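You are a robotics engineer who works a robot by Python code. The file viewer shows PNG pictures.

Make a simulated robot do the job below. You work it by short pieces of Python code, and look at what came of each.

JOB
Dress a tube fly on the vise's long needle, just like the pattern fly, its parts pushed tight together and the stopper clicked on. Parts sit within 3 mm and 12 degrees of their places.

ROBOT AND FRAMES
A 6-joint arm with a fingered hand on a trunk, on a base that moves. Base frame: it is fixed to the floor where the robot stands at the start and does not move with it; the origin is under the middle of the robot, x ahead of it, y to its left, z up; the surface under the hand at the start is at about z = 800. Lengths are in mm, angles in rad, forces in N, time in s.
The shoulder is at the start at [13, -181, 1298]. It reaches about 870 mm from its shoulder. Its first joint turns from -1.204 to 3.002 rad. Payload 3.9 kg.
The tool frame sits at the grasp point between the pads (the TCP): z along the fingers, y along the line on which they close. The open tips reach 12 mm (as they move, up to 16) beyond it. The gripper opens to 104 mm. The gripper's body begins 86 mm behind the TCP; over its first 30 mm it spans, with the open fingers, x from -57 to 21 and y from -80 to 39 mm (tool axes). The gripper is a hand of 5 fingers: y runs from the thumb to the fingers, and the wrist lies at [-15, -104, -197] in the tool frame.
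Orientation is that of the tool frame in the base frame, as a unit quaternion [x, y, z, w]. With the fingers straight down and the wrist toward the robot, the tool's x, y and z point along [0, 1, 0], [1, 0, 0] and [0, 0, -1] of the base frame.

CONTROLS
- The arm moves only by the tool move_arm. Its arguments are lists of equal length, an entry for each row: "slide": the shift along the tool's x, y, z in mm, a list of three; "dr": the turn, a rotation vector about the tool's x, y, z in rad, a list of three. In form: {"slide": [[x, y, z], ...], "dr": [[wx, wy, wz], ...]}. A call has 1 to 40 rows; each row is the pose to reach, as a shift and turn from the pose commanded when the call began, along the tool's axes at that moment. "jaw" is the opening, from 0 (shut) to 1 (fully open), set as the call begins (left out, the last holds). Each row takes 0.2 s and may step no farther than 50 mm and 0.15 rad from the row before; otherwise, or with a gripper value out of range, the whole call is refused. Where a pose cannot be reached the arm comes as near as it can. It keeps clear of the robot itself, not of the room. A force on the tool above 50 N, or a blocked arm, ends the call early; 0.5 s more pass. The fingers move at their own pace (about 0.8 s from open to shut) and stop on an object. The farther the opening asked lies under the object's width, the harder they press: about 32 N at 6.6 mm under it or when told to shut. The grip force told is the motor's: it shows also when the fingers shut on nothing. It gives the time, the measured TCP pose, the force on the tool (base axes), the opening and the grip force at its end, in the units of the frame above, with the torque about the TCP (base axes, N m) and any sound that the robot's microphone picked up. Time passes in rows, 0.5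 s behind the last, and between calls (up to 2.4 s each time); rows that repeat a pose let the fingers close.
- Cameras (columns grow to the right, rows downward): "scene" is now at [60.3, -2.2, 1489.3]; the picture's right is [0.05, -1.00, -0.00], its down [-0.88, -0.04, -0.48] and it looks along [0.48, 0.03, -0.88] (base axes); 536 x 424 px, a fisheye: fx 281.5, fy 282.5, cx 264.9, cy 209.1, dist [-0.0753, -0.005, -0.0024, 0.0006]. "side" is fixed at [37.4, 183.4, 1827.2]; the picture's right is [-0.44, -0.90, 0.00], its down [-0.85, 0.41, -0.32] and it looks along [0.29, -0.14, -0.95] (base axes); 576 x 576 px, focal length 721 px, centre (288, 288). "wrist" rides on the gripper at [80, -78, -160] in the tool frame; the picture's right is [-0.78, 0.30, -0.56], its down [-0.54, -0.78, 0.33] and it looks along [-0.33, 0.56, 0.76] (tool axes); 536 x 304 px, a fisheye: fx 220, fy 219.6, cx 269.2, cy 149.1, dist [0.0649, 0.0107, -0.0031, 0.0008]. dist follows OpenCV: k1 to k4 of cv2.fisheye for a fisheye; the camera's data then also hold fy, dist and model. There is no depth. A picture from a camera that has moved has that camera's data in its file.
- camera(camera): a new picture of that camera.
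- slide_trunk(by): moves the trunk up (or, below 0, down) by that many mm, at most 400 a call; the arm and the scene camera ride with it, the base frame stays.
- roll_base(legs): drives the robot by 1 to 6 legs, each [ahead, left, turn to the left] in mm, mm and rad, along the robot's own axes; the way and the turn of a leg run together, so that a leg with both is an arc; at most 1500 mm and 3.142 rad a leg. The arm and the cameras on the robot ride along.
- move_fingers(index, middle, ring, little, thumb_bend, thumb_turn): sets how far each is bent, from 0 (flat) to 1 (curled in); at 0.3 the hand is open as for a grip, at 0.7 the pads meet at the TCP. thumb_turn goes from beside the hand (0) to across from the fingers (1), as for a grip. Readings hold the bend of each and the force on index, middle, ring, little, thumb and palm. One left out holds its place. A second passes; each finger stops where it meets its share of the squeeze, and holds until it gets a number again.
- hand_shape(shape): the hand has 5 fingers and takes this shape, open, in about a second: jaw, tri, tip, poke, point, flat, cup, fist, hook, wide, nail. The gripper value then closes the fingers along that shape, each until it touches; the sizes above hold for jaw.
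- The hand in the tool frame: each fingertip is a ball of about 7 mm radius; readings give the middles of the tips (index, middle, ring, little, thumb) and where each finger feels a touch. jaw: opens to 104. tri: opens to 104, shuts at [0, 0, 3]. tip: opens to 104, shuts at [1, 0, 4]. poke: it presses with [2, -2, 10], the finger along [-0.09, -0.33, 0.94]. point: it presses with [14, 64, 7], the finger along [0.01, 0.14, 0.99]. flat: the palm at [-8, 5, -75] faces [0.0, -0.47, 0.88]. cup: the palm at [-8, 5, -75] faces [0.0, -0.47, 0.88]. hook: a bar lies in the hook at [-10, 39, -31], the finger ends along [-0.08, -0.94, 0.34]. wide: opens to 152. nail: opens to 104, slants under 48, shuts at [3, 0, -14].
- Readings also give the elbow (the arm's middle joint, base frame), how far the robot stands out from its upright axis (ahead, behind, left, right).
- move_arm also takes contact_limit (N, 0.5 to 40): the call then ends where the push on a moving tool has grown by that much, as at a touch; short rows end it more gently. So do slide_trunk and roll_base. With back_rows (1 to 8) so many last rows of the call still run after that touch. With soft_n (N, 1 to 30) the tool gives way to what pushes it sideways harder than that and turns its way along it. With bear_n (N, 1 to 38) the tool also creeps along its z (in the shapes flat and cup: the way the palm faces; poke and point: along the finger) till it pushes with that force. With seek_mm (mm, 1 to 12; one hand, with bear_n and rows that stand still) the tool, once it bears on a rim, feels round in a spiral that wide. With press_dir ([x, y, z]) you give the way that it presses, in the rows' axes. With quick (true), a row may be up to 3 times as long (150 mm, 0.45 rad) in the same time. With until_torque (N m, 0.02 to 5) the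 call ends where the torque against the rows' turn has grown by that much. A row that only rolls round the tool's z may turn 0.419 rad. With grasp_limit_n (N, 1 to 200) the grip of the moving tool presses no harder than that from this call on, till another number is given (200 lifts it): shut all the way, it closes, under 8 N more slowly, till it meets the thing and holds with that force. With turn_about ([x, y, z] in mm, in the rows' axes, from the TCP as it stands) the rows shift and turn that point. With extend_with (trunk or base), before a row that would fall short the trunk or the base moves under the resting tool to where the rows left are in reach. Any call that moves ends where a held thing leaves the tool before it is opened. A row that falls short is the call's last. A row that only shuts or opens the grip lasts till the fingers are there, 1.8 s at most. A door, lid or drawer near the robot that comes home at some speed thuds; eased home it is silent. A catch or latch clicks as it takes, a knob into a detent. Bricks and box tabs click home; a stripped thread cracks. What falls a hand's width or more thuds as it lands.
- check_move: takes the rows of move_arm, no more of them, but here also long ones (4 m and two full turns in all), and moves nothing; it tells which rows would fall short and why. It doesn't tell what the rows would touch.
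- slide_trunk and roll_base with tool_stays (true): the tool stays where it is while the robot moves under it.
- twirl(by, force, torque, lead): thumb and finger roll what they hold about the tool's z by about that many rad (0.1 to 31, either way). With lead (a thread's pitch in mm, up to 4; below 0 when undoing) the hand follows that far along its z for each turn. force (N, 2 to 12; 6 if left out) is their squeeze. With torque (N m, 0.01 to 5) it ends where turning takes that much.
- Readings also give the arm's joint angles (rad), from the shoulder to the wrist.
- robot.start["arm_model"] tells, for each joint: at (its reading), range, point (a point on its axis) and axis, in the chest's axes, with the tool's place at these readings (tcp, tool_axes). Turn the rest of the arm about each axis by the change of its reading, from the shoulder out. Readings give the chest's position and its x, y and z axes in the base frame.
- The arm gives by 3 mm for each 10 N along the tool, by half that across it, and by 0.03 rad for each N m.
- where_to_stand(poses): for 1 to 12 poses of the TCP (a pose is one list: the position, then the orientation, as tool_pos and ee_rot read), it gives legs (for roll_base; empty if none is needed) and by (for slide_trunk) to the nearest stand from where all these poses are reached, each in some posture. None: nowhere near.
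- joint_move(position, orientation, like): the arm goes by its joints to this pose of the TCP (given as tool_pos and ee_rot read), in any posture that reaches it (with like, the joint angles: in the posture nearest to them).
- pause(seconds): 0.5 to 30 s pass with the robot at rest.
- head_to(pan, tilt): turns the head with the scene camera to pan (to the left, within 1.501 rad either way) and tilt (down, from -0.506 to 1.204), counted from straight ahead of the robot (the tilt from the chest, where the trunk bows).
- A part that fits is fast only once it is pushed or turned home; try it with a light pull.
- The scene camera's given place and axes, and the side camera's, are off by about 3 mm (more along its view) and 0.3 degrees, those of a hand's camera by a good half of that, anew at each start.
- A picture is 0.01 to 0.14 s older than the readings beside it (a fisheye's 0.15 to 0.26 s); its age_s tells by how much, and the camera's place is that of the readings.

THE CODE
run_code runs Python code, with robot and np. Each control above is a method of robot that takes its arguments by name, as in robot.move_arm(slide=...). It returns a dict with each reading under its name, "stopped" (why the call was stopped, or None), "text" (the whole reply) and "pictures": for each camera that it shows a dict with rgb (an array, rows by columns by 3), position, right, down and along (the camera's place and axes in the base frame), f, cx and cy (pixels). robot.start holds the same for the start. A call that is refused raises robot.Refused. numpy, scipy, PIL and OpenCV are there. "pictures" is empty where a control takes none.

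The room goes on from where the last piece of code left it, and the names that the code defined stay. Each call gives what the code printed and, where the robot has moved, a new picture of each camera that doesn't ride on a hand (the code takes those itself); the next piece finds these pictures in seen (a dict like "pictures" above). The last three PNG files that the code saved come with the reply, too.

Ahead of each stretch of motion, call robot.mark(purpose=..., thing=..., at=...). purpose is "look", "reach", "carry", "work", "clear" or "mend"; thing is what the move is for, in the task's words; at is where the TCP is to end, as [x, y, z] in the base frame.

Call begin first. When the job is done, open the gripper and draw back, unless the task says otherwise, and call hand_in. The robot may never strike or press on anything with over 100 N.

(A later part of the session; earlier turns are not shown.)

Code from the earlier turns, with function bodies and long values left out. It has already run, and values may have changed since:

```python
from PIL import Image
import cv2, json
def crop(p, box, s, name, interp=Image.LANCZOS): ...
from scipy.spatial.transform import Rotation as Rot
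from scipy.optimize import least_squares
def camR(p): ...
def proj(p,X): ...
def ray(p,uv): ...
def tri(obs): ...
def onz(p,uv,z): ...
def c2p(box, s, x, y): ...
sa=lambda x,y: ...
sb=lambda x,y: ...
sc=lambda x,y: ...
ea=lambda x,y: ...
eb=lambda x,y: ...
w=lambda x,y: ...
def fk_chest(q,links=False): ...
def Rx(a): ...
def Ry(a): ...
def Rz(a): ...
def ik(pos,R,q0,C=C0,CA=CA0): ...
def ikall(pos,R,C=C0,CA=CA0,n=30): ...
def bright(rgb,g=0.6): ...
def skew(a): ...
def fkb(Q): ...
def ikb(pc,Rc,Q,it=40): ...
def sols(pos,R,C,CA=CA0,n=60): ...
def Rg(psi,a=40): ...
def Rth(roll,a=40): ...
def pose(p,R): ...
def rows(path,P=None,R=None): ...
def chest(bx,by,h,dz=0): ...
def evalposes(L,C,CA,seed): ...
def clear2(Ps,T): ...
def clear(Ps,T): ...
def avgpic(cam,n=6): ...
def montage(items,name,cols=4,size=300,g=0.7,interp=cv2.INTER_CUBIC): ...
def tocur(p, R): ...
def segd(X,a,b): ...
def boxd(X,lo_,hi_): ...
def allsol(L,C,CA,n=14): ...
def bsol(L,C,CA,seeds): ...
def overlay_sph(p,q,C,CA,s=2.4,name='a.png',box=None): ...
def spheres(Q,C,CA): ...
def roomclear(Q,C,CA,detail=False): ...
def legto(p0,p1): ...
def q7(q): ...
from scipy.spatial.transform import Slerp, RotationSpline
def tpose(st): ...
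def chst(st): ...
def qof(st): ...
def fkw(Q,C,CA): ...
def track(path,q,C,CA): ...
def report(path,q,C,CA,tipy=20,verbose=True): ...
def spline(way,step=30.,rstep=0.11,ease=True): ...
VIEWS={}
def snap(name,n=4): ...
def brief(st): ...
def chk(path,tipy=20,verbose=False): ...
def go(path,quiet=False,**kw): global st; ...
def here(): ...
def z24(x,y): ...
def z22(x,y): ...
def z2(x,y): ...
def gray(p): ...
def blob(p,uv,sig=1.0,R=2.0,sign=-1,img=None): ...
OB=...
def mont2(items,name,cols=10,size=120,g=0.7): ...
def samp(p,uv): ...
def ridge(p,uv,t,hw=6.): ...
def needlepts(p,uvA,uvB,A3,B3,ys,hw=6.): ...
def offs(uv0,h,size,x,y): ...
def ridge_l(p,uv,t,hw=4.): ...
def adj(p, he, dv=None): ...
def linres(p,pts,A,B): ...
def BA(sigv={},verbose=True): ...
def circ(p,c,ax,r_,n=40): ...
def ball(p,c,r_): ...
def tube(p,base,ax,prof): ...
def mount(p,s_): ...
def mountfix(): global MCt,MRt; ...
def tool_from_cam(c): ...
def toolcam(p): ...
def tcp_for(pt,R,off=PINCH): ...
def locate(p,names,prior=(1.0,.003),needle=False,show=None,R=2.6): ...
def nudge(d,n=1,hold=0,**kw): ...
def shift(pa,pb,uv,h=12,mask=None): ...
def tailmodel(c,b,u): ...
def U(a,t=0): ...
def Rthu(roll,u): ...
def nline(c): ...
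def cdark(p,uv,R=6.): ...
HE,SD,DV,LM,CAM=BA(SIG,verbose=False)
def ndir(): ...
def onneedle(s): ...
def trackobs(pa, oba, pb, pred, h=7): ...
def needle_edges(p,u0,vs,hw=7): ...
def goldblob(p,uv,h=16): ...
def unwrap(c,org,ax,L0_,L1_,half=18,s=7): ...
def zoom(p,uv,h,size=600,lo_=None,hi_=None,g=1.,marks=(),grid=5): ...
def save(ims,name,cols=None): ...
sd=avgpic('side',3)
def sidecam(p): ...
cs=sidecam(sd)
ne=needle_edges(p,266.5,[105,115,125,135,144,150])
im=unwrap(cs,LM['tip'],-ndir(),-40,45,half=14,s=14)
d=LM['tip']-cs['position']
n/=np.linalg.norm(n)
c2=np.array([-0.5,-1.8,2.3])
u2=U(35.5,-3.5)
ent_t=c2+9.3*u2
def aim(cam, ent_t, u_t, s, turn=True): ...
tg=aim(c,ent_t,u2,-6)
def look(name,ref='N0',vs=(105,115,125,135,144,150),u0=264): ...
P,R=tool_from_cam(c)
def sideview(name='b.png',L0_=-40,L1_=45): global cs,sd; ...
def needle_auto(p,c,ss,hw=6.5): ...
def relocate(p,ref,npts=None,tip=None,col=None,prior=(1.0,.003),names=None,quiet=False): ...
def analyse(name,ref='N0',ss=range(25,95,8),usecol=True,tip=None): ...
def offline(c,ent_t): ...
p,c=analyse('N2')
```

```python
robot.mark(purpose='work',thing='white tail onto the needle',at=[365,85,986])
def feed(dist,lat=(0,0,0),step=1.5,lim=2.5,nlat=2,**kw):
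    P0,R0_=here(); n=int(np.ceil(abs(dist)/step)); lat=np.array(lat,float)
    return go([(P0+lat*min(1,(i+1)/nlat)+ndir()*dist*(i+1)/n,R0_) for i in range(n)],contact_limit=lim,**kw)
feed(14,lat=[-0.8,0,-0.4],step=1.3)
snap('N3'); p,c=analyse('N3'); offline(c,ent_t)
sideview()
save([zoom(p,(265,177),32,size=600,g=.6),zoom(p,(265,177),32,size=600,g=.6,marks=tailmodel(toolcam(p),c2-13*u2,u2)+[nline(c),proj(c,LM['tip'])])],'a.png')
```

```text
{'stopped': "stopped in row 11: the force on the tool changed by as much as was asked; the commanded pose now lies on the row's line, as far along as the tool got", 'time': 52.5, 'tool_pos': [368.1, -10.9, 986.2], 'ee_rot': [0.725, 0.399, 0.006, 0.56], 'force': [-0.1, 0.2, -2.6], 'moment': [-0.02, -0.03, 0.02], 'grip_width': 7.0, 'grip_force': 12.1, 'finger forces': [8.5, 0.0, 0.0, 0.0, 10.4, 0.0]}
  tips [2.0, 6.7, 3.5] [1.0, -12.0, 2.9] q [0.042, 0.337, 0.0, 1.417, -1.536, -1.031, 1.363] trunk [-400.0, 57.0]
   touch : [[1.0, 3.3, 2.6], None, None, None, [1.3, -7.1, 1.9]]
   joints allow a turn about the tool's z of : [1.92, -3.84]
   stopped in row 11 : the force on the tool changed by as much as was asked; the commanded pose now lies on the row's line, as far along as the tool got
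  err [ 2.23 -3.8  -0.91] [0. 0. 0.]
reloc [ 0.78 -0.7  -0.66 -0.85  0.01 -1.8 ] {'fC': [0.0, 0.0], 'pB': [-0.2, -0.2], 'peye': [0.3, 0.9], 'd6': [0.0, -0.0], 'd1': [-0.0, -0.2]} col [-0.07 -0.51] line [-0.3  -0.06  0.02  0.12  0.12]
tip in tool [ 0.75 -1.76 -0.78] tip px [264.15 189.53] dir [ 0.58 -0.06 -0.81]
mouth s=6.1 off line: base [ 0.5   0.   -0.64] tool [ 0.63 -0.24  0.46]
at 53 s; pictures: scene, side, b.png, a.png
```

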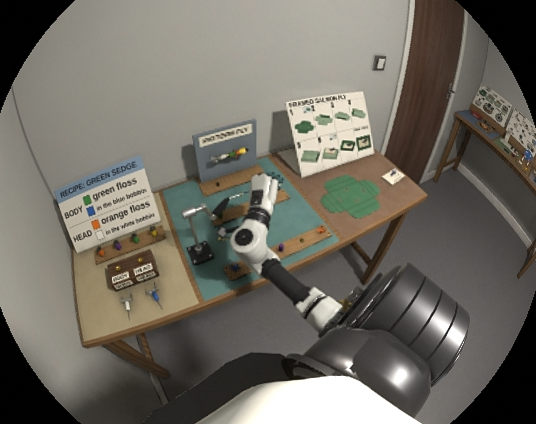

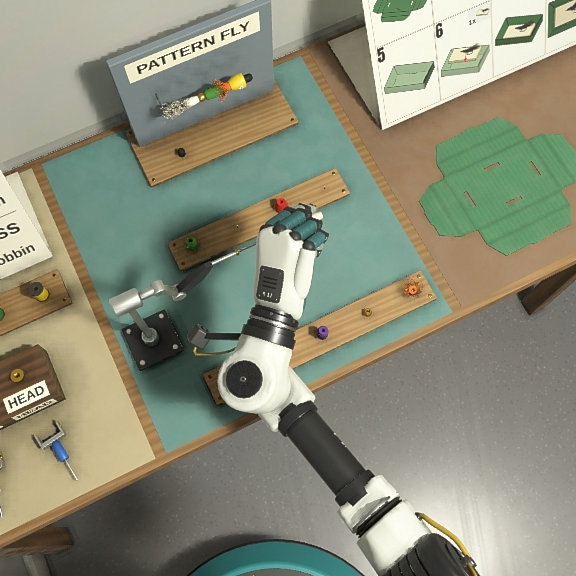

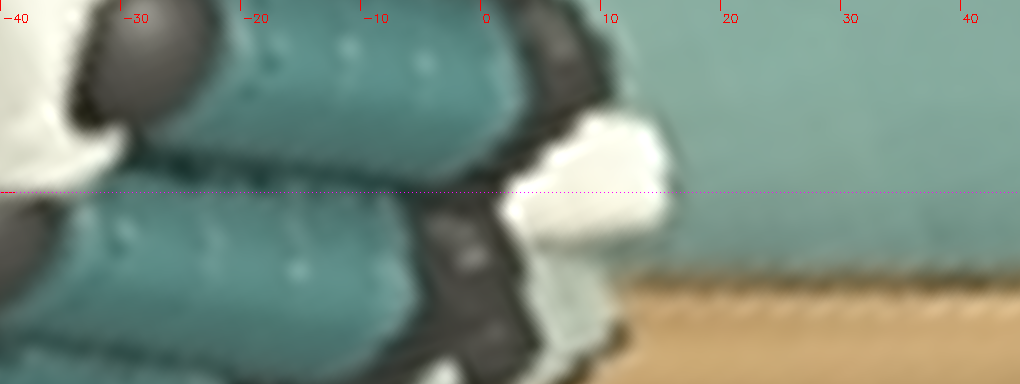

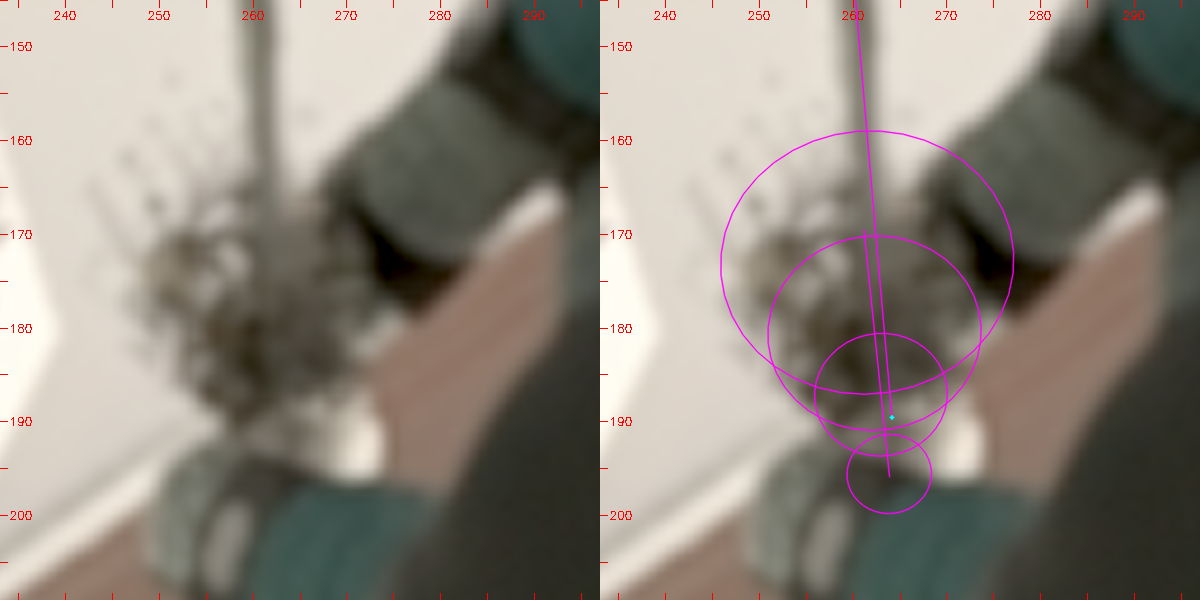

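```python
feed(26,lat=[0,0,-0.6],step=2.2,lim=6)
st=robot.pause(seconds=0.5); print(st['mean force'],st['finger forces'])
snap('N4'); p,c=analyse('N4',ss=range(50,95,6)); offline(c,ent_t)
sideview(L0_=-60,L1_=25)
save([zoom(p,(265,177),32,size=600,g=.6),zoom(p,(265,177),32,size=600,g=.6,marks=tailmodel(toolcam(p),c2-13*u2,u2)+[nline(c),proj(c,LM['tip'])])],'a.png')
```

```text
{'stopped': "stopped in row 7: the force on the tool changed by as much as was asked; the commanded pose now lies on the row's line, as far along as the tool got", 'time': 54.5, 'tool_pos': [369.5, 2.0, 982.4], 'ee_rot': [0.726, 0.401, 0.006, 0.559], 'force': [4.4, -0.1, -6.0], 'moment': [-0.02, -0.03, 0.02], 'grip_width': 5.1, 'grip_force': 19.9, 'finger forces': [14.5, 0.0, 0.0, 0.0, 14.9, 0.1]}
  tips [3.2, 4.3, 2.9] [1.7, -8.7, 2.1] q [0.054, 0.307, 0.0, 1.41, -1.564, -1.03, 1.358] trunk [-400.0, 57.0]
   touch : [[0.6, 3.0, -0.8], None, None, None, [-0.6, -6.4, -1.8]]
   joints allow a turn about the tool's z of : [1.92, -3.84]
   stopped in row 7 : the force on the tool changed by as much as was asked; the commanded pose now lies on the row's line, as far along as the tool got
  err [  1.64 -13.1   -3.21] [0.15 0.17 0.12]
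[5.65, 0.57, -6.54] [15.3, 0.0, 0.0, 0.0, 15.2, 0.1]
reloc [ 0.61 -1.87 -0.28  0.34  0.26 -2.89] {'fC': [0.1, 0.0], 'pB': [-0.4, -0.2], 'peye': [0.4, 0.6], 'd6': [-0.1, -0.1]} col [-0.12 -0.6 ] line [-0.29 -0.14  0.08  0.25]
tip in tool [-8.88  0.05  5.79] tip px [269.14 194.05] dir [ 0.58 -0.06 -0.81]
mouth s=17.1 off line: base [ 3.12  0.03 -3.85] tool [ 3.83 -1.35  2.84]
at 55 s; pictures: scene, side, b.png, a.png
```

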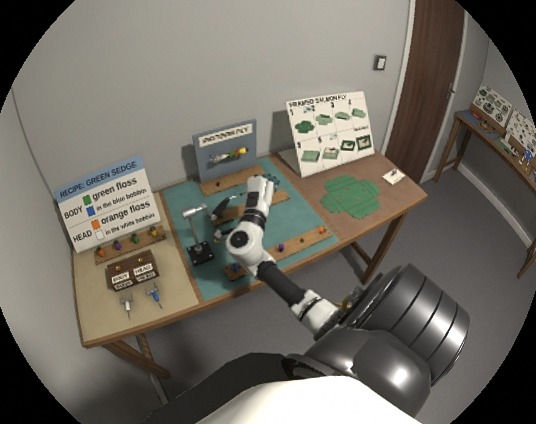

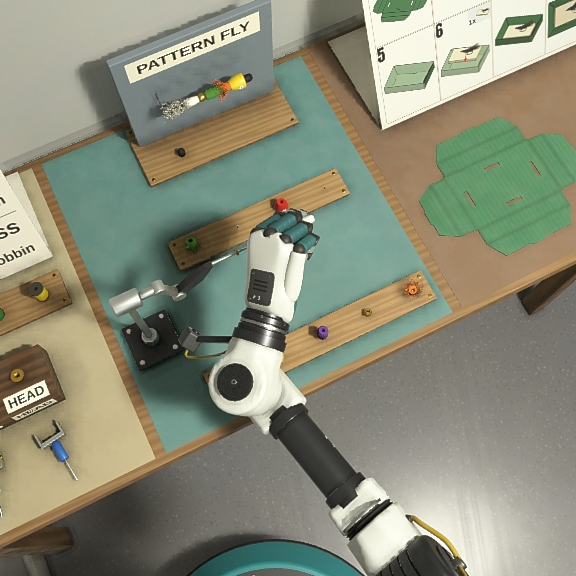

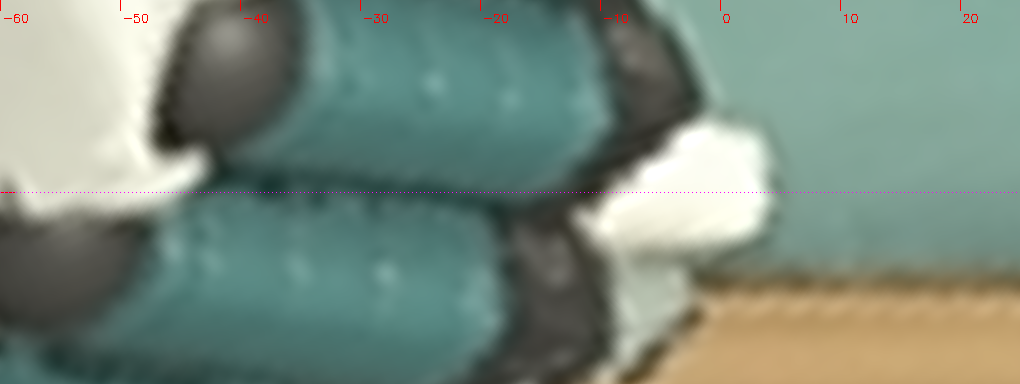

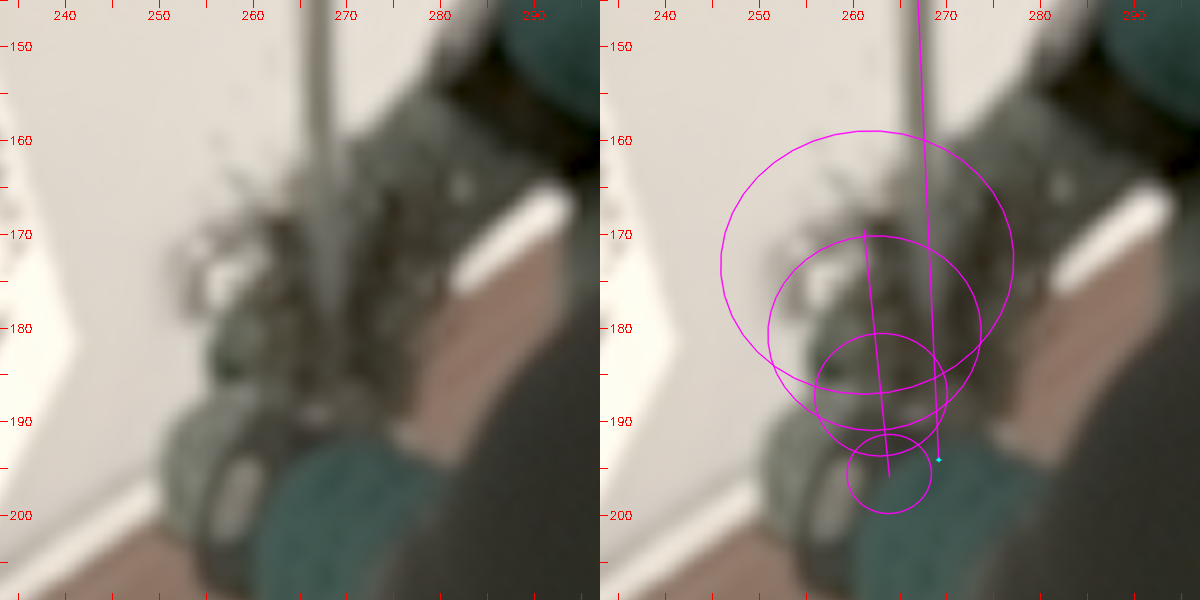

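```python
feed(24,lat=[-2.5,0,1.8],step=3,lim=6,grasp_limit_n=6)
snap('N5'); p,c=analyse('N5',ss=range(66,95,4)); offline(c,ent_t)
sideview(L0_=-85,L1_=10)
save([zoom(p,(265,177),32,size=600,g=.6),zoom(p,(265,177),32,size=600,g=.6,marks=[nline(c),proj(c,LM['tip'])])],'a.png')
```

```text
{'stopped': "stopped in row 3: the force on the tool changed by as much as was asked; the commanded pose now lies on the row's line, as far along as the tool got", 'time': 56.2, 'tool_pos': [369.0, 3.5, 983.6], 'ee_rot': [0.726, 0.399, 0.005, 0.56], 'force': [3.8, -1.8, -4.5], 'moment': [-0.03, 0.0, 0.02], 'grip_width': 5.1, 'grip_force': 7.3, 'finger forces': [6.5, 0.1, 0.1, 0.0, 5.5, 0.1]}
  tips [1.2, 6.2, 4.2] [2.4, -10.1, 1.6] q [0.058, 0.3, 0.0, 1.408, -1.571, -1.03, 1.356] trunk [-400.0, 57.0]
   touch : [[-0.6, 4.2, 0.7], None, None, None, [0.0, -6.8, -2.4]]
   joints allow a turn about the tool's z of : [1.92, -3.84]
   stopped in row 3 : the force on the tool changed by as much as was asked; the commanded pose now lies on the row's line, as far along as the tool got
  err [  2.32 -22.3   -0.81] [-0.08 -0.17 -0.17]
reloc [ 0.09 -0.54 -0.78  1.37  1.03 -2.55] {'fC': [-0.1, 0.1], 'pB': [-0.3, -0.1], 'peye': [0.3, 0.9], 'd6': [0.0, -0.2]} col [-0.29 -0.65] line [-0.04  0.01 -0.09 -0.14 -0.11 -0.06  0.11]
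tip in tool [-9.82 -0.16  8.55] tip px [268.2  195.21] dir [ 0.58 -0.06 -0.81]
mouth s=19.9 off line: base [ 2.67  0.03 -3.09] tool [ 3.19 -1.    2.35]
at 56 s; pictures: scene, side, b.png, a.png
```

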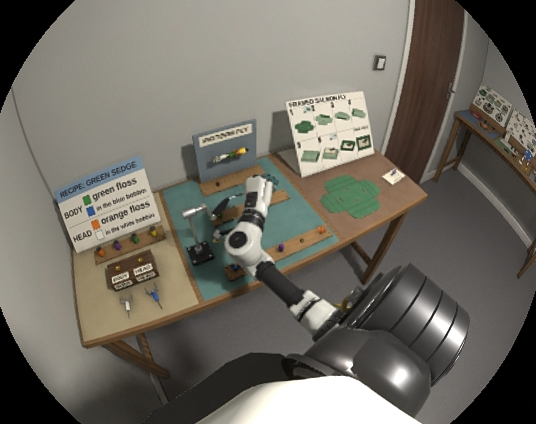

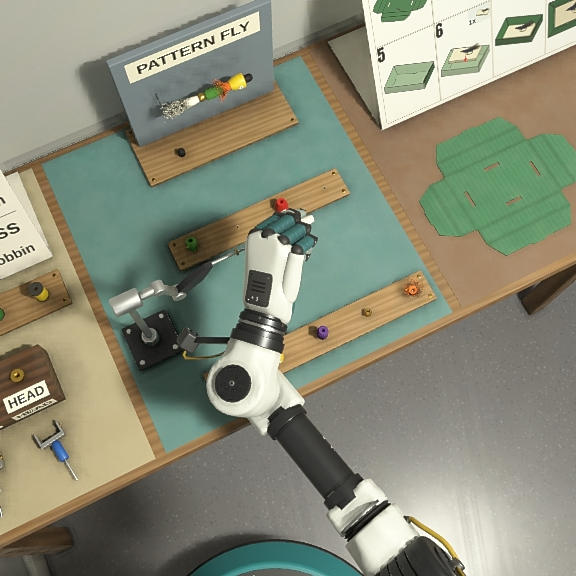

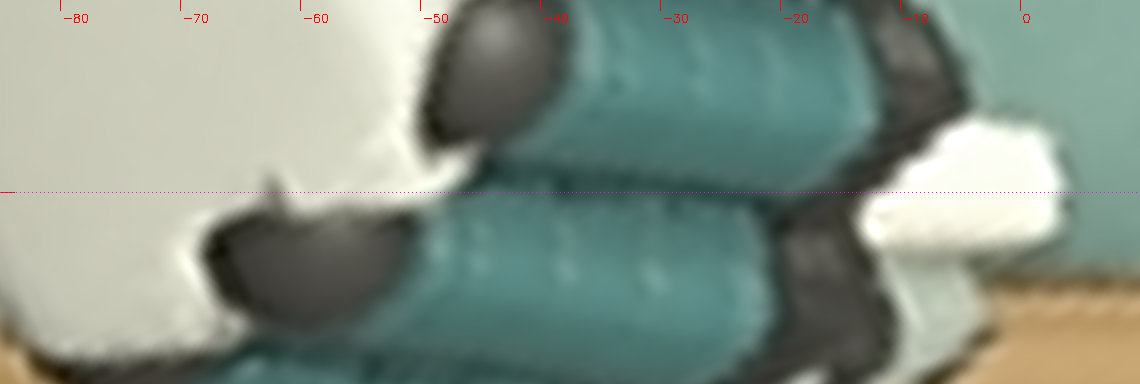

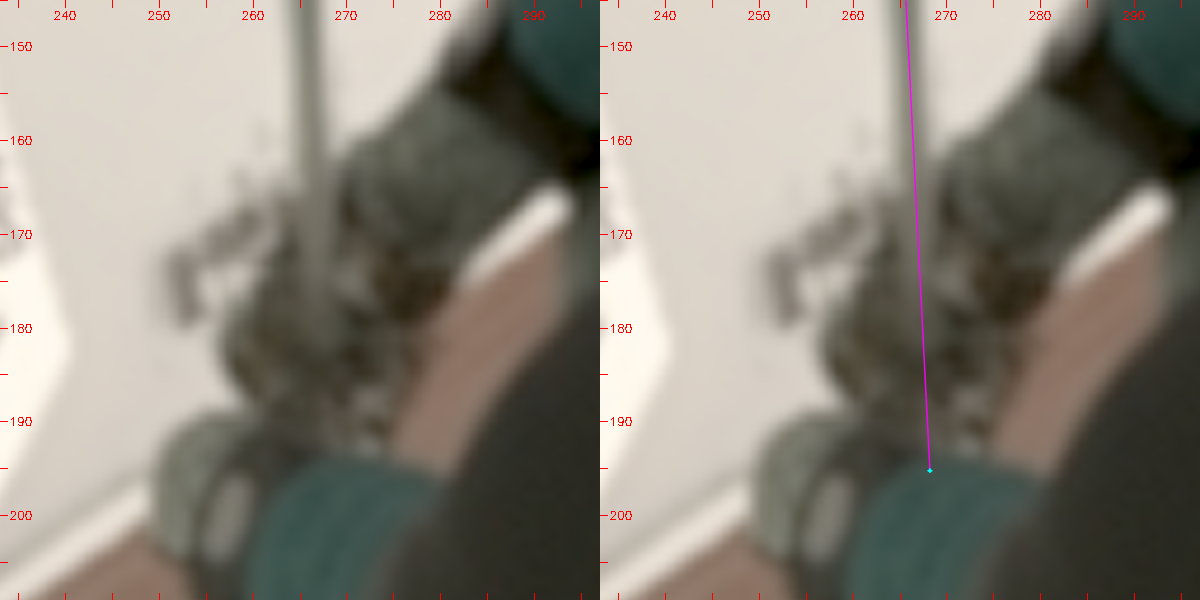

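```python
robot.mark(purpose='mend',thing='white tail on the needle',at=[366,5,986])
nudge([0,0,0],hold=1,jaw=0.17)
snap('N6'); p,c=analyse('N6',ss=range(66,95,4))
P,R=tool_from_cam(c); s_=(P-LM['tip'])@ndir(); print('needle beside TCP (tool)',R.T@(onneedle(s_-2)-P),s_)
sideview(L0_=-85,L1_=10)
save([zoom(p,(265,177),32,size=600,g=.6),zoom(p,(265,177),32,size=600,g=.6,marks=[nline(c),proj(c,LM['tip'])])],'a.png')
```

```text
{'stopped': None, 'time': 58.2, 'tool_pos': [367.7, 3.7, 984.6], 'ee_rot': [0.726, 0.399, 0.005, 0.56], 'force': [0.3, -0.3, -0.2], 'moment': [0.06, 0.04, 0.01], 'grip_width': 20.3, 'grip_force': 0.0, 'finger forces': [0.0, 0.0, 0.0, 0.1, 0.0, 0.0]}
  tips [0.8, 16.5, 4.3] [-0.4, -16.2, 2.7] q [0.058, 0.3, 0.0, 1.407, -1.571, -1.031, 1.358] trunk [-400.0, 57.0]
   mean force : [0.9, -0.53, -0.71]
   joints allow a turn about the tool's z of : [1.92, -4.014]
  err [-1.3  0.2  1. ] [0. 0. 0.]
reloc [ 0.18 -1.01 -1.32  0.45  0.16 -2.83] {'fC': [-0.1, 0.0], 'pB': [-0.2, 0.1], 'peye': [0.6, 0.8], 'd6': [-0.0, -0.1], 'd1': [0.1, -0.3]} col [-0.2  -0.41] line [-0.05 -0.13 -0.04 -0.    0.09]
tip in tool [-9.01  0.23  8.97] tip px [267.39 194.52] dir [ 0.58 -0.06 -0.81]
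needle beside TCP (tool) [-2.93 -0.41  0.41] 12.519965839467773
at 58 s; pictures: scene, side, b.png, a.png
```

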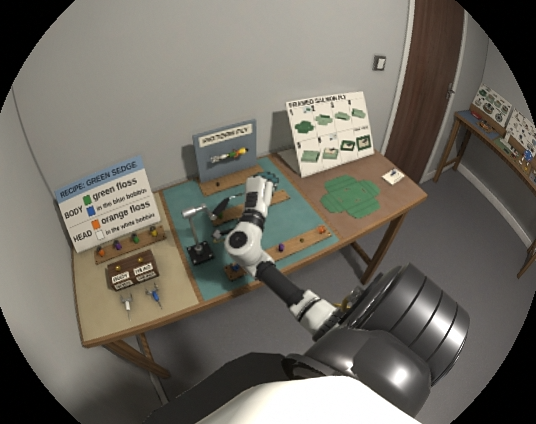

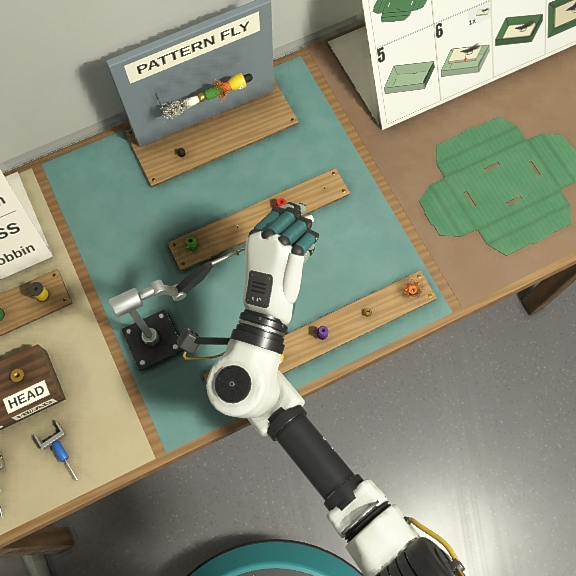

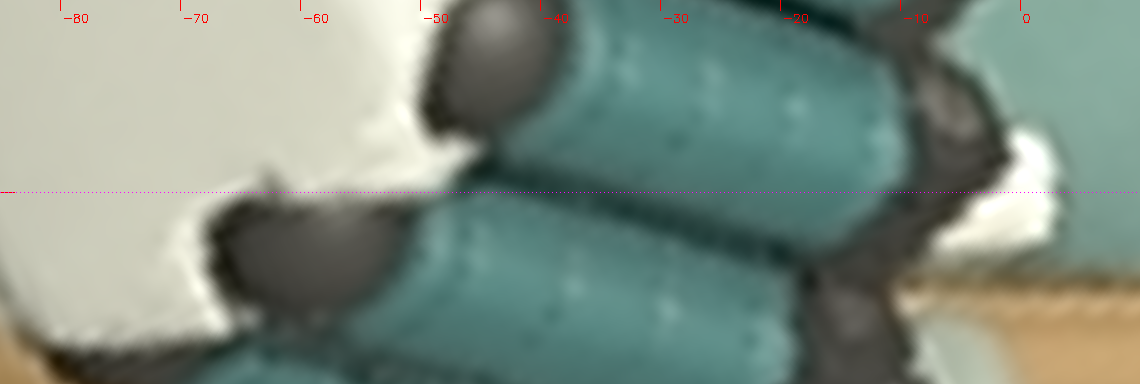

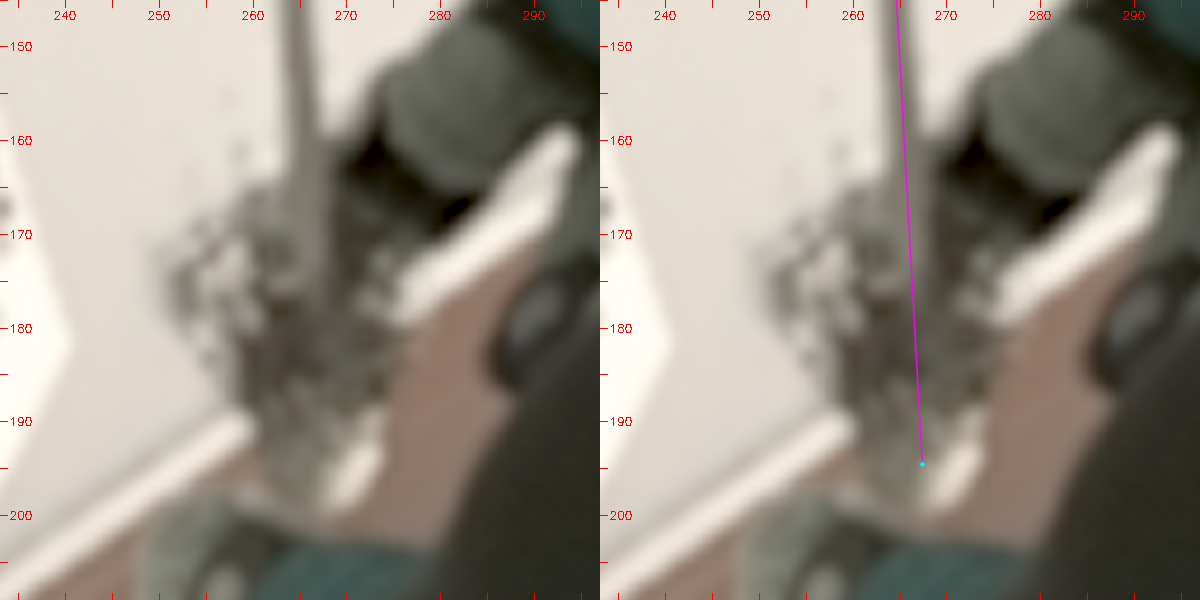

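```python
def centre_on_needle(c,ct):
    P,R=tool_from_cam(c); d=P+R@ct-LM['tip']; return -(d-ndir()*(d@ndir()))
cn=np.array([0.5,-0.5,2.9])
d=centre_on_needle(c,cn); print(d)
nudge(d,n=2,hold=1)
snap('N7'); p,c=analyse('N7',ss=range(66,95,4)); d=centre_on_needle(c,cn); print('left',d)
if np.linalg.norm(d)>1.0: nudge(d,hold=1)
nudge([0,0,0],hold=1,jaw=0,grasp_limit_n=4)
snap('N8'); p,c=analyse('N8',ss=range(66,95,4)); print('left',centre_on_needle(c,cn))
save([zoom(VIEWS['N7'],(265,177),32,size=600,g=.6),zoom(p,(265,177),32,size=600,g=.6,marks=[nline(c),proj(c,LM['tip'])])],'a.png')
```

```text
[-3.42 -0.03  2.51]
{'stopped': None, 'time': 59.0, 'tool_pos': [363.6, 3.6, 988.1], 'ee_rot': [0.726, 0.398, 0.005, 0.56], 'force': [0.3, -0.1, 0.3], 'moment': [-0.04, 0.01, 0.01], 'grip_width': 20.3, 'grip_force': 0.1, 'finger forces': [0.0, 0.0, 0.0, 0.0, 0.0, 0.1]}
  tips [0.8, 16.5, 4.3] [-0.4, -16.2, 2.7] q [0.045, 0.3, 0.0, 1.435, -1.56, -1.035, 1.339] trunk [-400.0, 57.0]
   joints allow a turn about the tool's z of : [1.92, -3.84]
  err [-0.68 -0.07  0.99] [ 0.   -0.06 -0.08]
reloc [ 0.74 -1.03 -2.   -0.31  0.07 -0.64] {'fC': [-0.1, -0.0], 'pB': [-0.2, 0.0], 'peye': [0.4, 1.1], 'd6': [-0.1, -0.1], 'd1': [0.1, -0.3]} col [-0.13 -0.22] line [-0.17 -0.08  0.03  0.02 -0.07  0.02  0.16]
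tip in tool [-5.49  0.31 13.08] tip px [262.06 193.46] dir [ 0.58 -0.06 -0.81]
left [ 0.88  0.01 -0.51]
{'stopped': None, 'time': 59.5, 'tool_pos': [363.9, 3.0, 988.0], 'ee_rot': [0.726, 0.399, 0.005, 0.561], 'force': [-0.4, 0.6, 0.5], 'moment': [0.01, 0.01, 0.02], 'grip_width': 20.3, 'grip_force': 0.0, 'finger forces': [0.0, 0.0, 0.0, 0.0, 0.0, 0.0]}
  tips [0.8, 16.5, 4.3] [-0.4, -16.2, 2.7] q [0.049, 0.3, 0.0, 1.429, -1.562, -1.035, 1.342] trunk [-400.0, 57.0]
   joints allow a turn about the tool's z of : [1.92, -3.84]
  err [-0.58 -0.61  0.41] [-0.08  0.02  0.08]
{'stopped': None, 'time': 60.9, 'tool_pos': [363.8, 3.1, 988.1], 'ee_rot': [0.726, 0.399, 0.005, 0.56], 'force': [-0.6, 0.1, 0.4], 'moment': [0.0, 0.03, -0.03], 'grip_width': 9.2, 'grip_force': 4.0, 'finger forces': [3.6, 0.0, 0.0, 0.1, 3.5, 0.1]}
  tips [1.0, 10.4, 4.6] [-0.3, -12.4, 2.8] q [0.049, 0.3, 0.0, 1.429, -1.562, -1.035, 1.342] trunk [-400.0, 57.0]
   mean force : [-0.01, -0.1, 0.15]
   touch : [[1.7, 4.9, 3.3], None, None, None, [0.4, -7.1, 3.5]]
   joints allow a turn about the tool's z of : [1.92, -3.84]
  err [-0.1  0.1  0.1] [0.08 0.05 0.  ]
reloc [-0.03 -0.89 -0.53  0.89  0.08 -1.84] {'fC': [-0.1, 0.0], 'pB': [-0.2, 0.0], 'peye': [0.4, 1.0], 'd6': [-0.1, -0.0], 'd1': [0.1, -0.3]} col [-0.12 -0.35] line [-0.1  -0.14  0.01  0.09  0.02 -0.1   0.06]
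tip in tool [-5.55 -0.27 12.53] tip px [262.24 193.93] dir [ 0.58 -0.06 -0.81]
left [ 0.25  0.   -0.75]
at 61 s; pictures: scene, side, a.png
```

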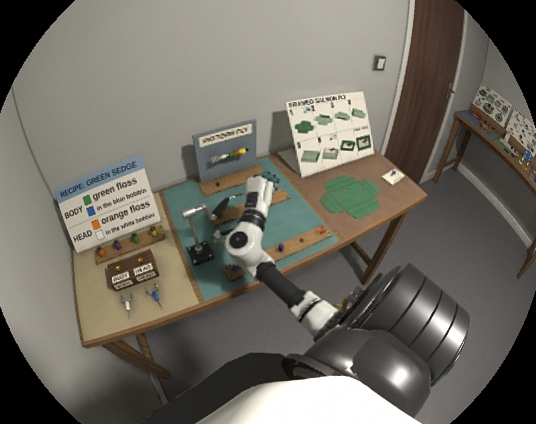

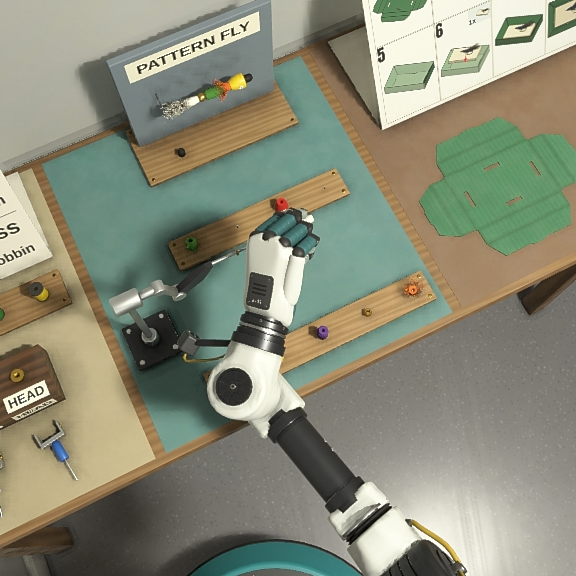

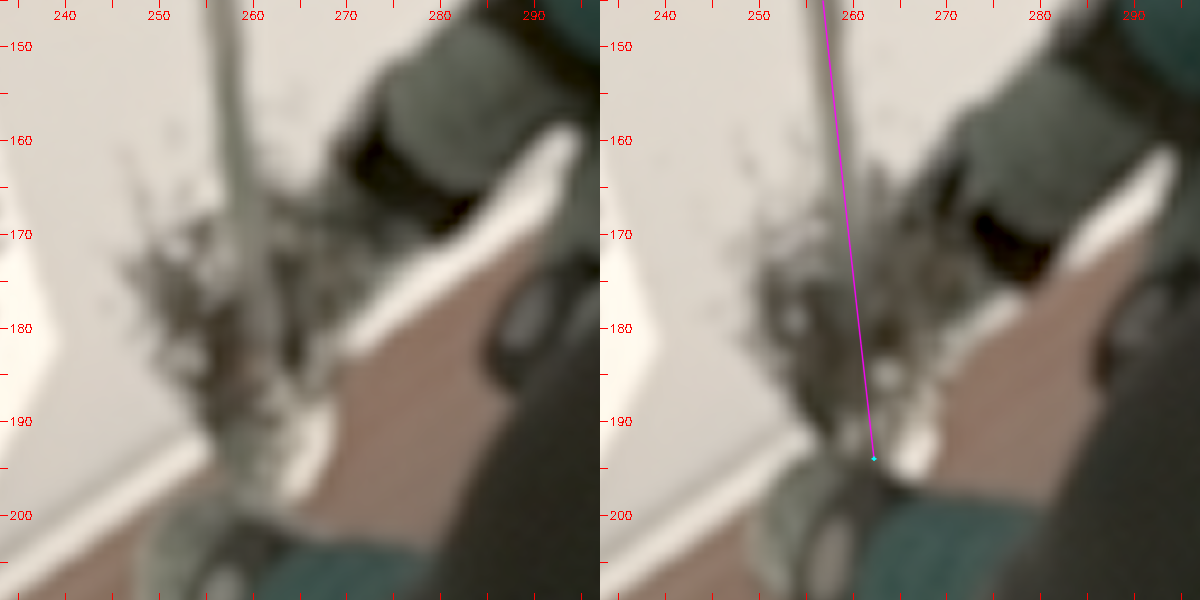

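```python
P0,R0_=here(); chk([(P0+ndir()*t,R0_) for t in (20,40,60,86)],0)
robot.mark(purpose='work',thing='white tail along the needle to the collar',at=(P0+ndir()*85).round().tolist())
feed(72,lat=[0.2,0,-0.5],step=4.8,lim=5)
p=snap('N9'); crop(bright(p['rgb'],.8),(0,0,536,304),2.4,'a.png')
sideview(L0_=-140,L1_=-40)
```

```text
n4 e0.0 m0.49 sv79 body21 room18 tips-9 dq0.06 [ 0.11  0.09  1.4  -1.74 -1.05  1.3 ]
{'stopped': None, 'time': 64.3, 'tool_pos': [362.6, 75.9, 988.6], 'ee_rot': [0.726, 0.399, 0.005, 0.561], 'force': [-0.2, 0.2, -0.1], 'moment': [-0.03, -0.04, -0.02], 'grip_width': 6.6, 'grip_force': 3.7, 'finger forces': [3.3, 0.0, 0.0, 0.0, 3.4, 0.1]}
  tips [1.0, 10.4, 4.6] [-0.3, -12.4, 2.8] q [0.105, 0.122, 0.0, 1.408, -1.721, -1.049, 1.302] trunk [-400.0, 57.0]
   touch : [[1.2, 4.5, 3.9], None, None, None, [1.1, -6.5, 3.2]]
   joints allow a turn about the tool's z of : [1.745, -4.014]
  err [-0.74  0.8   0.97] [-0.08 -0.05 -0.  ]
at 64 s; pictures: scene, side, a.png, b.png
```

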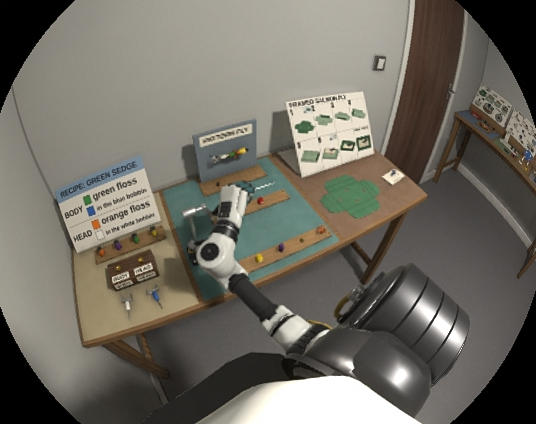

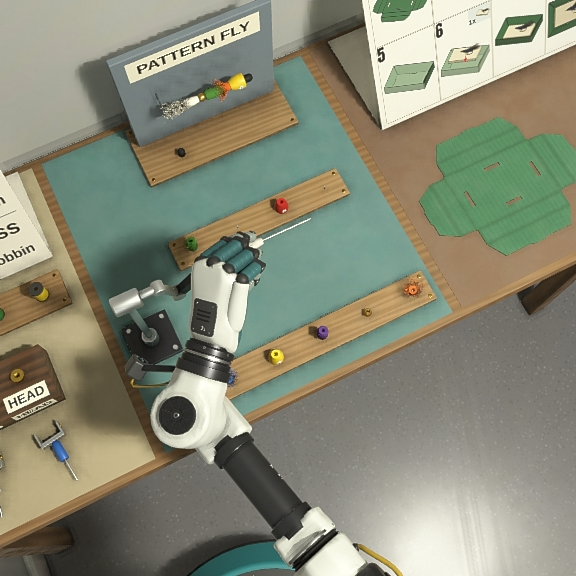

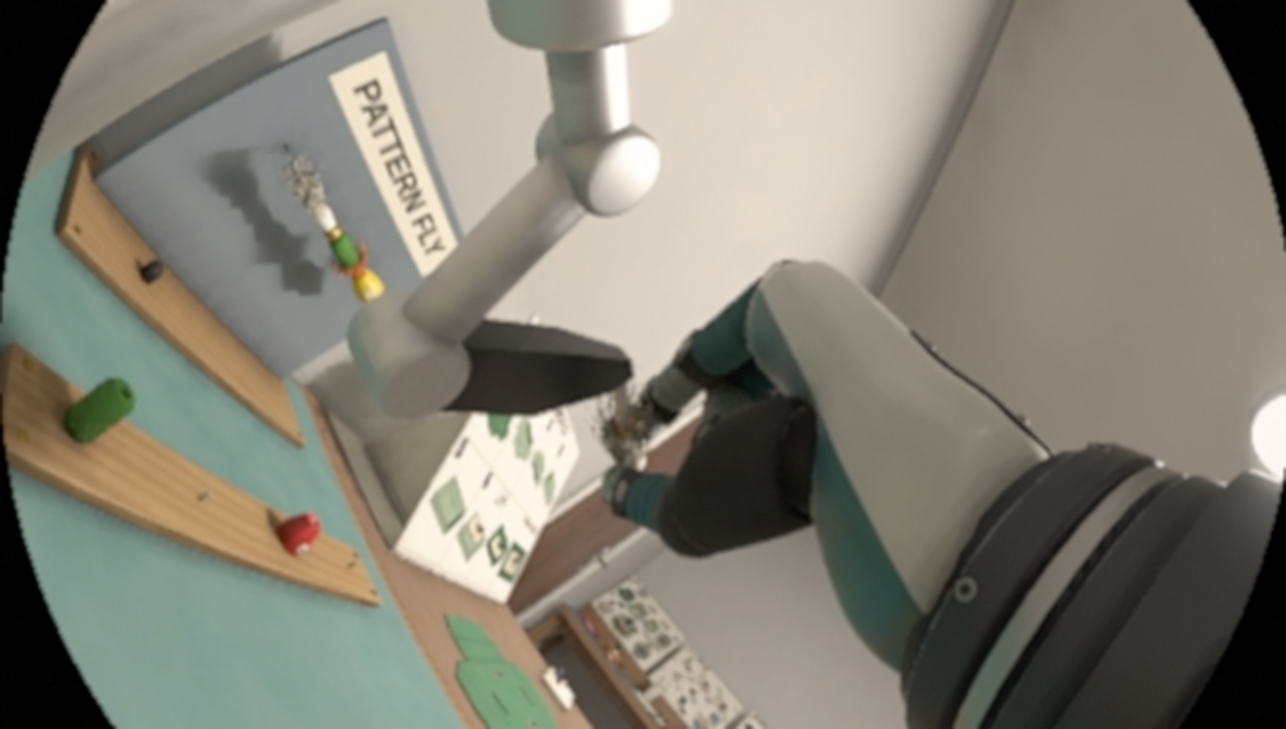

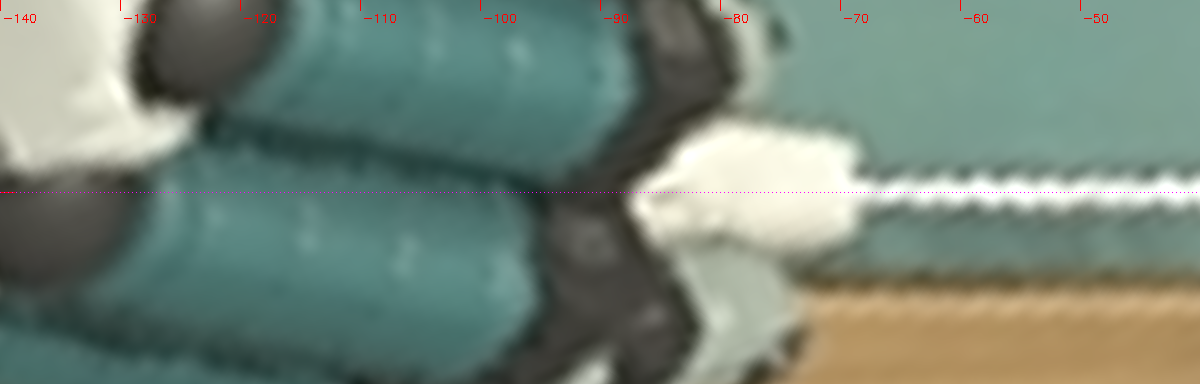

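```python
feed(17,step=1.7,lim=2.5)
sideview(L0_=-140,L1_=-40)
```

```text
{'stopped': "stopped in row 10: the force on the tool changed by as much as was asked; the commanded pose now lies on the row's line, as far along as the tool got", 'time': 66.9, 'tool_pos': [364.4, 88.5, 986.5], 'ee_rot': [0.726, 0.399, 0.005, 0.56], 'force': [-0.3, -2.0, -0.4], 'moment': [0.02, -0.01, 0.02], 'grip_width': 6.2, 'grip_force': 4.1, 'finger forces': [3.1, 0.0, 0.0, 0.0, 3.0, 0.0]}
  tips [1.0, 10.4, 4.6] [-0.3, -12.4, 2.8] q [0.113, 0.091, 0.0, 1.403, -1.749, -1.051, 1.297] trunk [-400.0, 57.0]
   touch : [[0.6, 5.3, 4.3], None, None, None, [1.0, -6.6, 2.4]]
   joints allow a turn about the tool's z of : [1.745, -4.014]
   stopped in row 10 : the force on the tool changed by as much as was asked; the commanded pose now lies on the row's line, as far along as the tool got
  err [ 1.96 -4.4  -2.11] [0.08 0.05 0.  ]
at 67 s; pictures: scene, side, b.png
```

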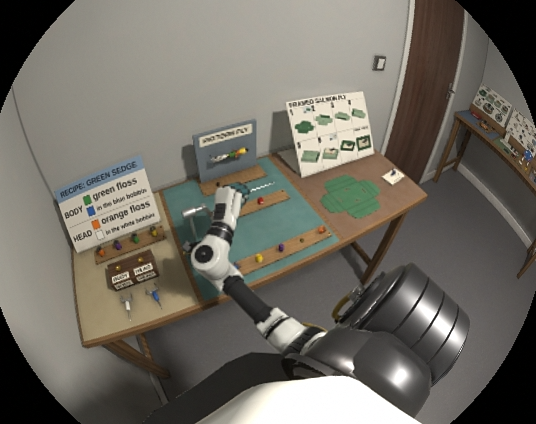

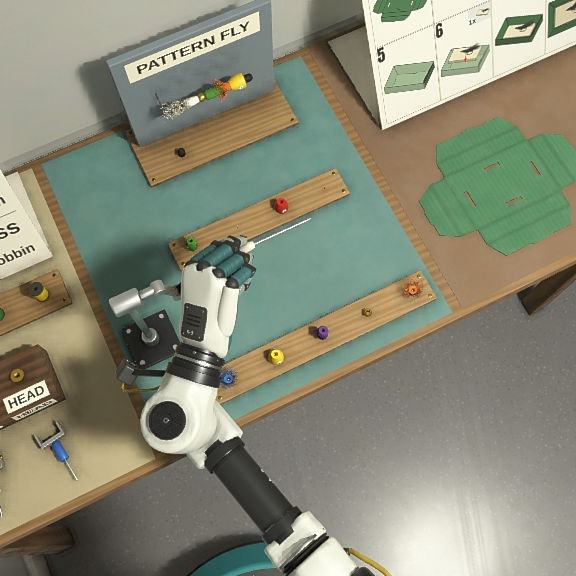

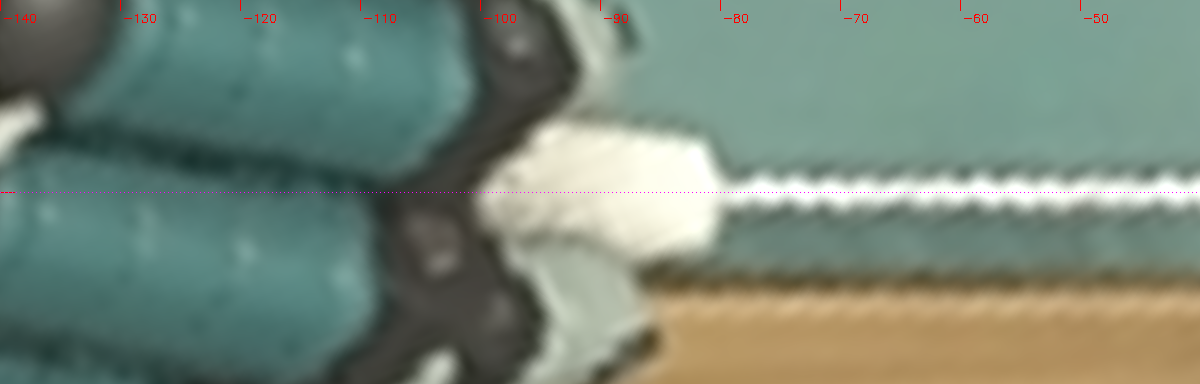

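```python
PINCH=np.array([0.6,-0.6,3.5])
Wb=np.array([0.82,0,-0.57])
def slerp(Ra,Rb,t): return Slerp([0,1],Rot.from_matrix([Ra,Rb]))(t).as_matrix()
P0,R0_=here(); Rgb=Rg(-85,42)
gold=np.array([260.6,-55.6,814.3])
preg=tcp_for(gold+[-8,0,24],Rgb)
way=[(P0,R0_),(P0-Wb*28+[0,-4,0],R0_),([295,25,975],slerp(R0_,Rgb,.35)),([255,-40,890],slerp(R0_,Rgb,.85)),(preg,Rgb)]
path=spline(way,step=34,rstep=.125); Q=chk(path,16,True)
```

```text
0 [351.  87. 997.] [ 0.08  0.1   1.47 -1.72 -1.05  1.26] e0.0 m0.50 sv82 body23 room33 tips5 dq0.07
1 [ 340.   84. 1002.] [ 0.04  0.1   1.53 -1.7  -1.05  1.23] e0.0 m0.50 sv83 body23 room41 tips17 dq0.06
2 [ 330.   78. 1001.] [ 0.02  0.1   1.56 -1.68 -1.06  1.24] e0.0 m0.51 sv83 body25 room46 tips25 dq0.03
3 [322.  70. 999.] [-0.01  0.11  1.6  -1.63 -1.08  1.26] e0.0 m0.51 sv84 body27 room53 tips30 dq0.05
4 [314.  59. 994.] [-0.03  0.12  1.64 -1.55 -1.11  1.3 ] e0.0 m0.53 sv85 body30 room63 tips35 dq0.08
5 [307.  47. 988.] [-0.04  0.14  1.68 -1.45 -1.15  1.36] e0.0 m0.54 sv87 body35 room68 tips40 dq0.10
6 [300.  34. 981.] [-0.06  0.17  1.72 -1.34 -1.2   1.42] e0.0 m0.57 sv88 body42 room71 tips46 dq0.11
7 [294.  23. 974.] [-0.09  0.2   1.76 -1.24 -1.23  1.49] e0.0 m0.60 sv90 body50 room75 tips53 dq0.10
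8 [287.  13. 965.] [-0.12  0.23  1.79 -1.15 -1.26  1.56] e0.0 m0.64 sv91 body58 room80 tips62 dq0.09
9 [280.   3. 956.] [-0.15  0.27  1.82 -1.05 -1.29  1.64] e0.0 m0.67 sv91 body68 room84 tips71 dq0.10
10 [274.  -6. 945.] [-0.19  0.32  1.85 -0.95 -1.31  1.74] e0.0 m0.67 sv92 body79 room90 tips83 dq0.10
11 [268. -15. 934.] [-0.23  0.36  1.87 -0.85 -1.32  1.85] e0.0 m0.64 sv91 body91 room97 tips95 dq0.11
12 [263. -23. 921.] [-0.27  0.41  1.88 -0.76 -1.32  1.96] e0.0 m0.63 sv90 body103 room106 tips108 dq0.12
13 [259. -31. 908.] [-0.31  0.46  1.89 -0.67 -1.31  2.08] e0.0 m0.63 sv88 body115 room118 tips122 dq0.12
14 [256. -37. 895.] [-0.35  0.51  1.88 -0.59 -1.28  2.2 ] e0.0 m0.63 sv86 body125 room128 tips135 dq0.12
15 [254. -43. 882.] [-0.38  0.54  1.86 -0.54 -1.23  2.31] e0.0 m0.65 sv85 body133 room111 tips147 dq0.11
16 [252. -48. 867.] [-0.41  0.56  1.83 -0.49 -1.18  2.4 ] e0.0 m0.60 sv86 body138 room93 tips159 dq0.09
17 [251. -53. 853.] [-0.43  0.58  1.8  -0.47 -1.12  2.48] e0.0 m0.53 sv86 body141 room76 tips170 dq0.08
18 [250. -56. 841.] [-0.43  0.58  1.77 -0.45 -1.07  2.53] e0.0 m0.47 sv83 body143 room62 tips179 dq0.06
at 67 s; pictures: none, as the robot has not moved
```

```python
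robot.mark(purpose='clear',thing='white tail',at=(P0-Wb*28).round().tolist())
go([(P0,R0_),(P0,R0_),(P0-Wb*8,R0_)]+path[:2],jaw=0.24,quiet=True)
robot.mark(purpose='reach',thing='gold bead',at=tcp_for(gold,Rgb).round().tolist())
go(path[2:])
p=snap('G0'); crop(bright(p['rgb'],.8),(0,0,536,304),2.4,'a.png')
sideview(L0_=-150,L1_=10)
```

```text
{'stopped': None, 'time': 73.9, 'tool_pos': [251.7, -56.9, 840.4], 'ee_rot': [0.932, 0.041, 0.359, -0.017], 'force': [1.4, -0.3, -0.4], 'moment': [0.01, -0.01, 0.03], 'grip_width': 22.9, 'grip_force': 0.0, 'finger forces': [0.0, 0.0, 0.1, 0.0, 0.0, 0.0]}
  tips [-0.2, 20.0, 3.9] [0.3, -21.6, 3.5] q [-0.428, 0.576, 0.0, 1.777, -0.447, -1.079, 2.522] trunk [-400.0, 57.0]
   joints allow a turn about the tool's z of : [0.873, -1.047]
  err [ 1.5  -1.09 -0.58] [ 0.14 -0.13  0.09]
at 74 s; pictures: scene, side, a.png, b.png
```

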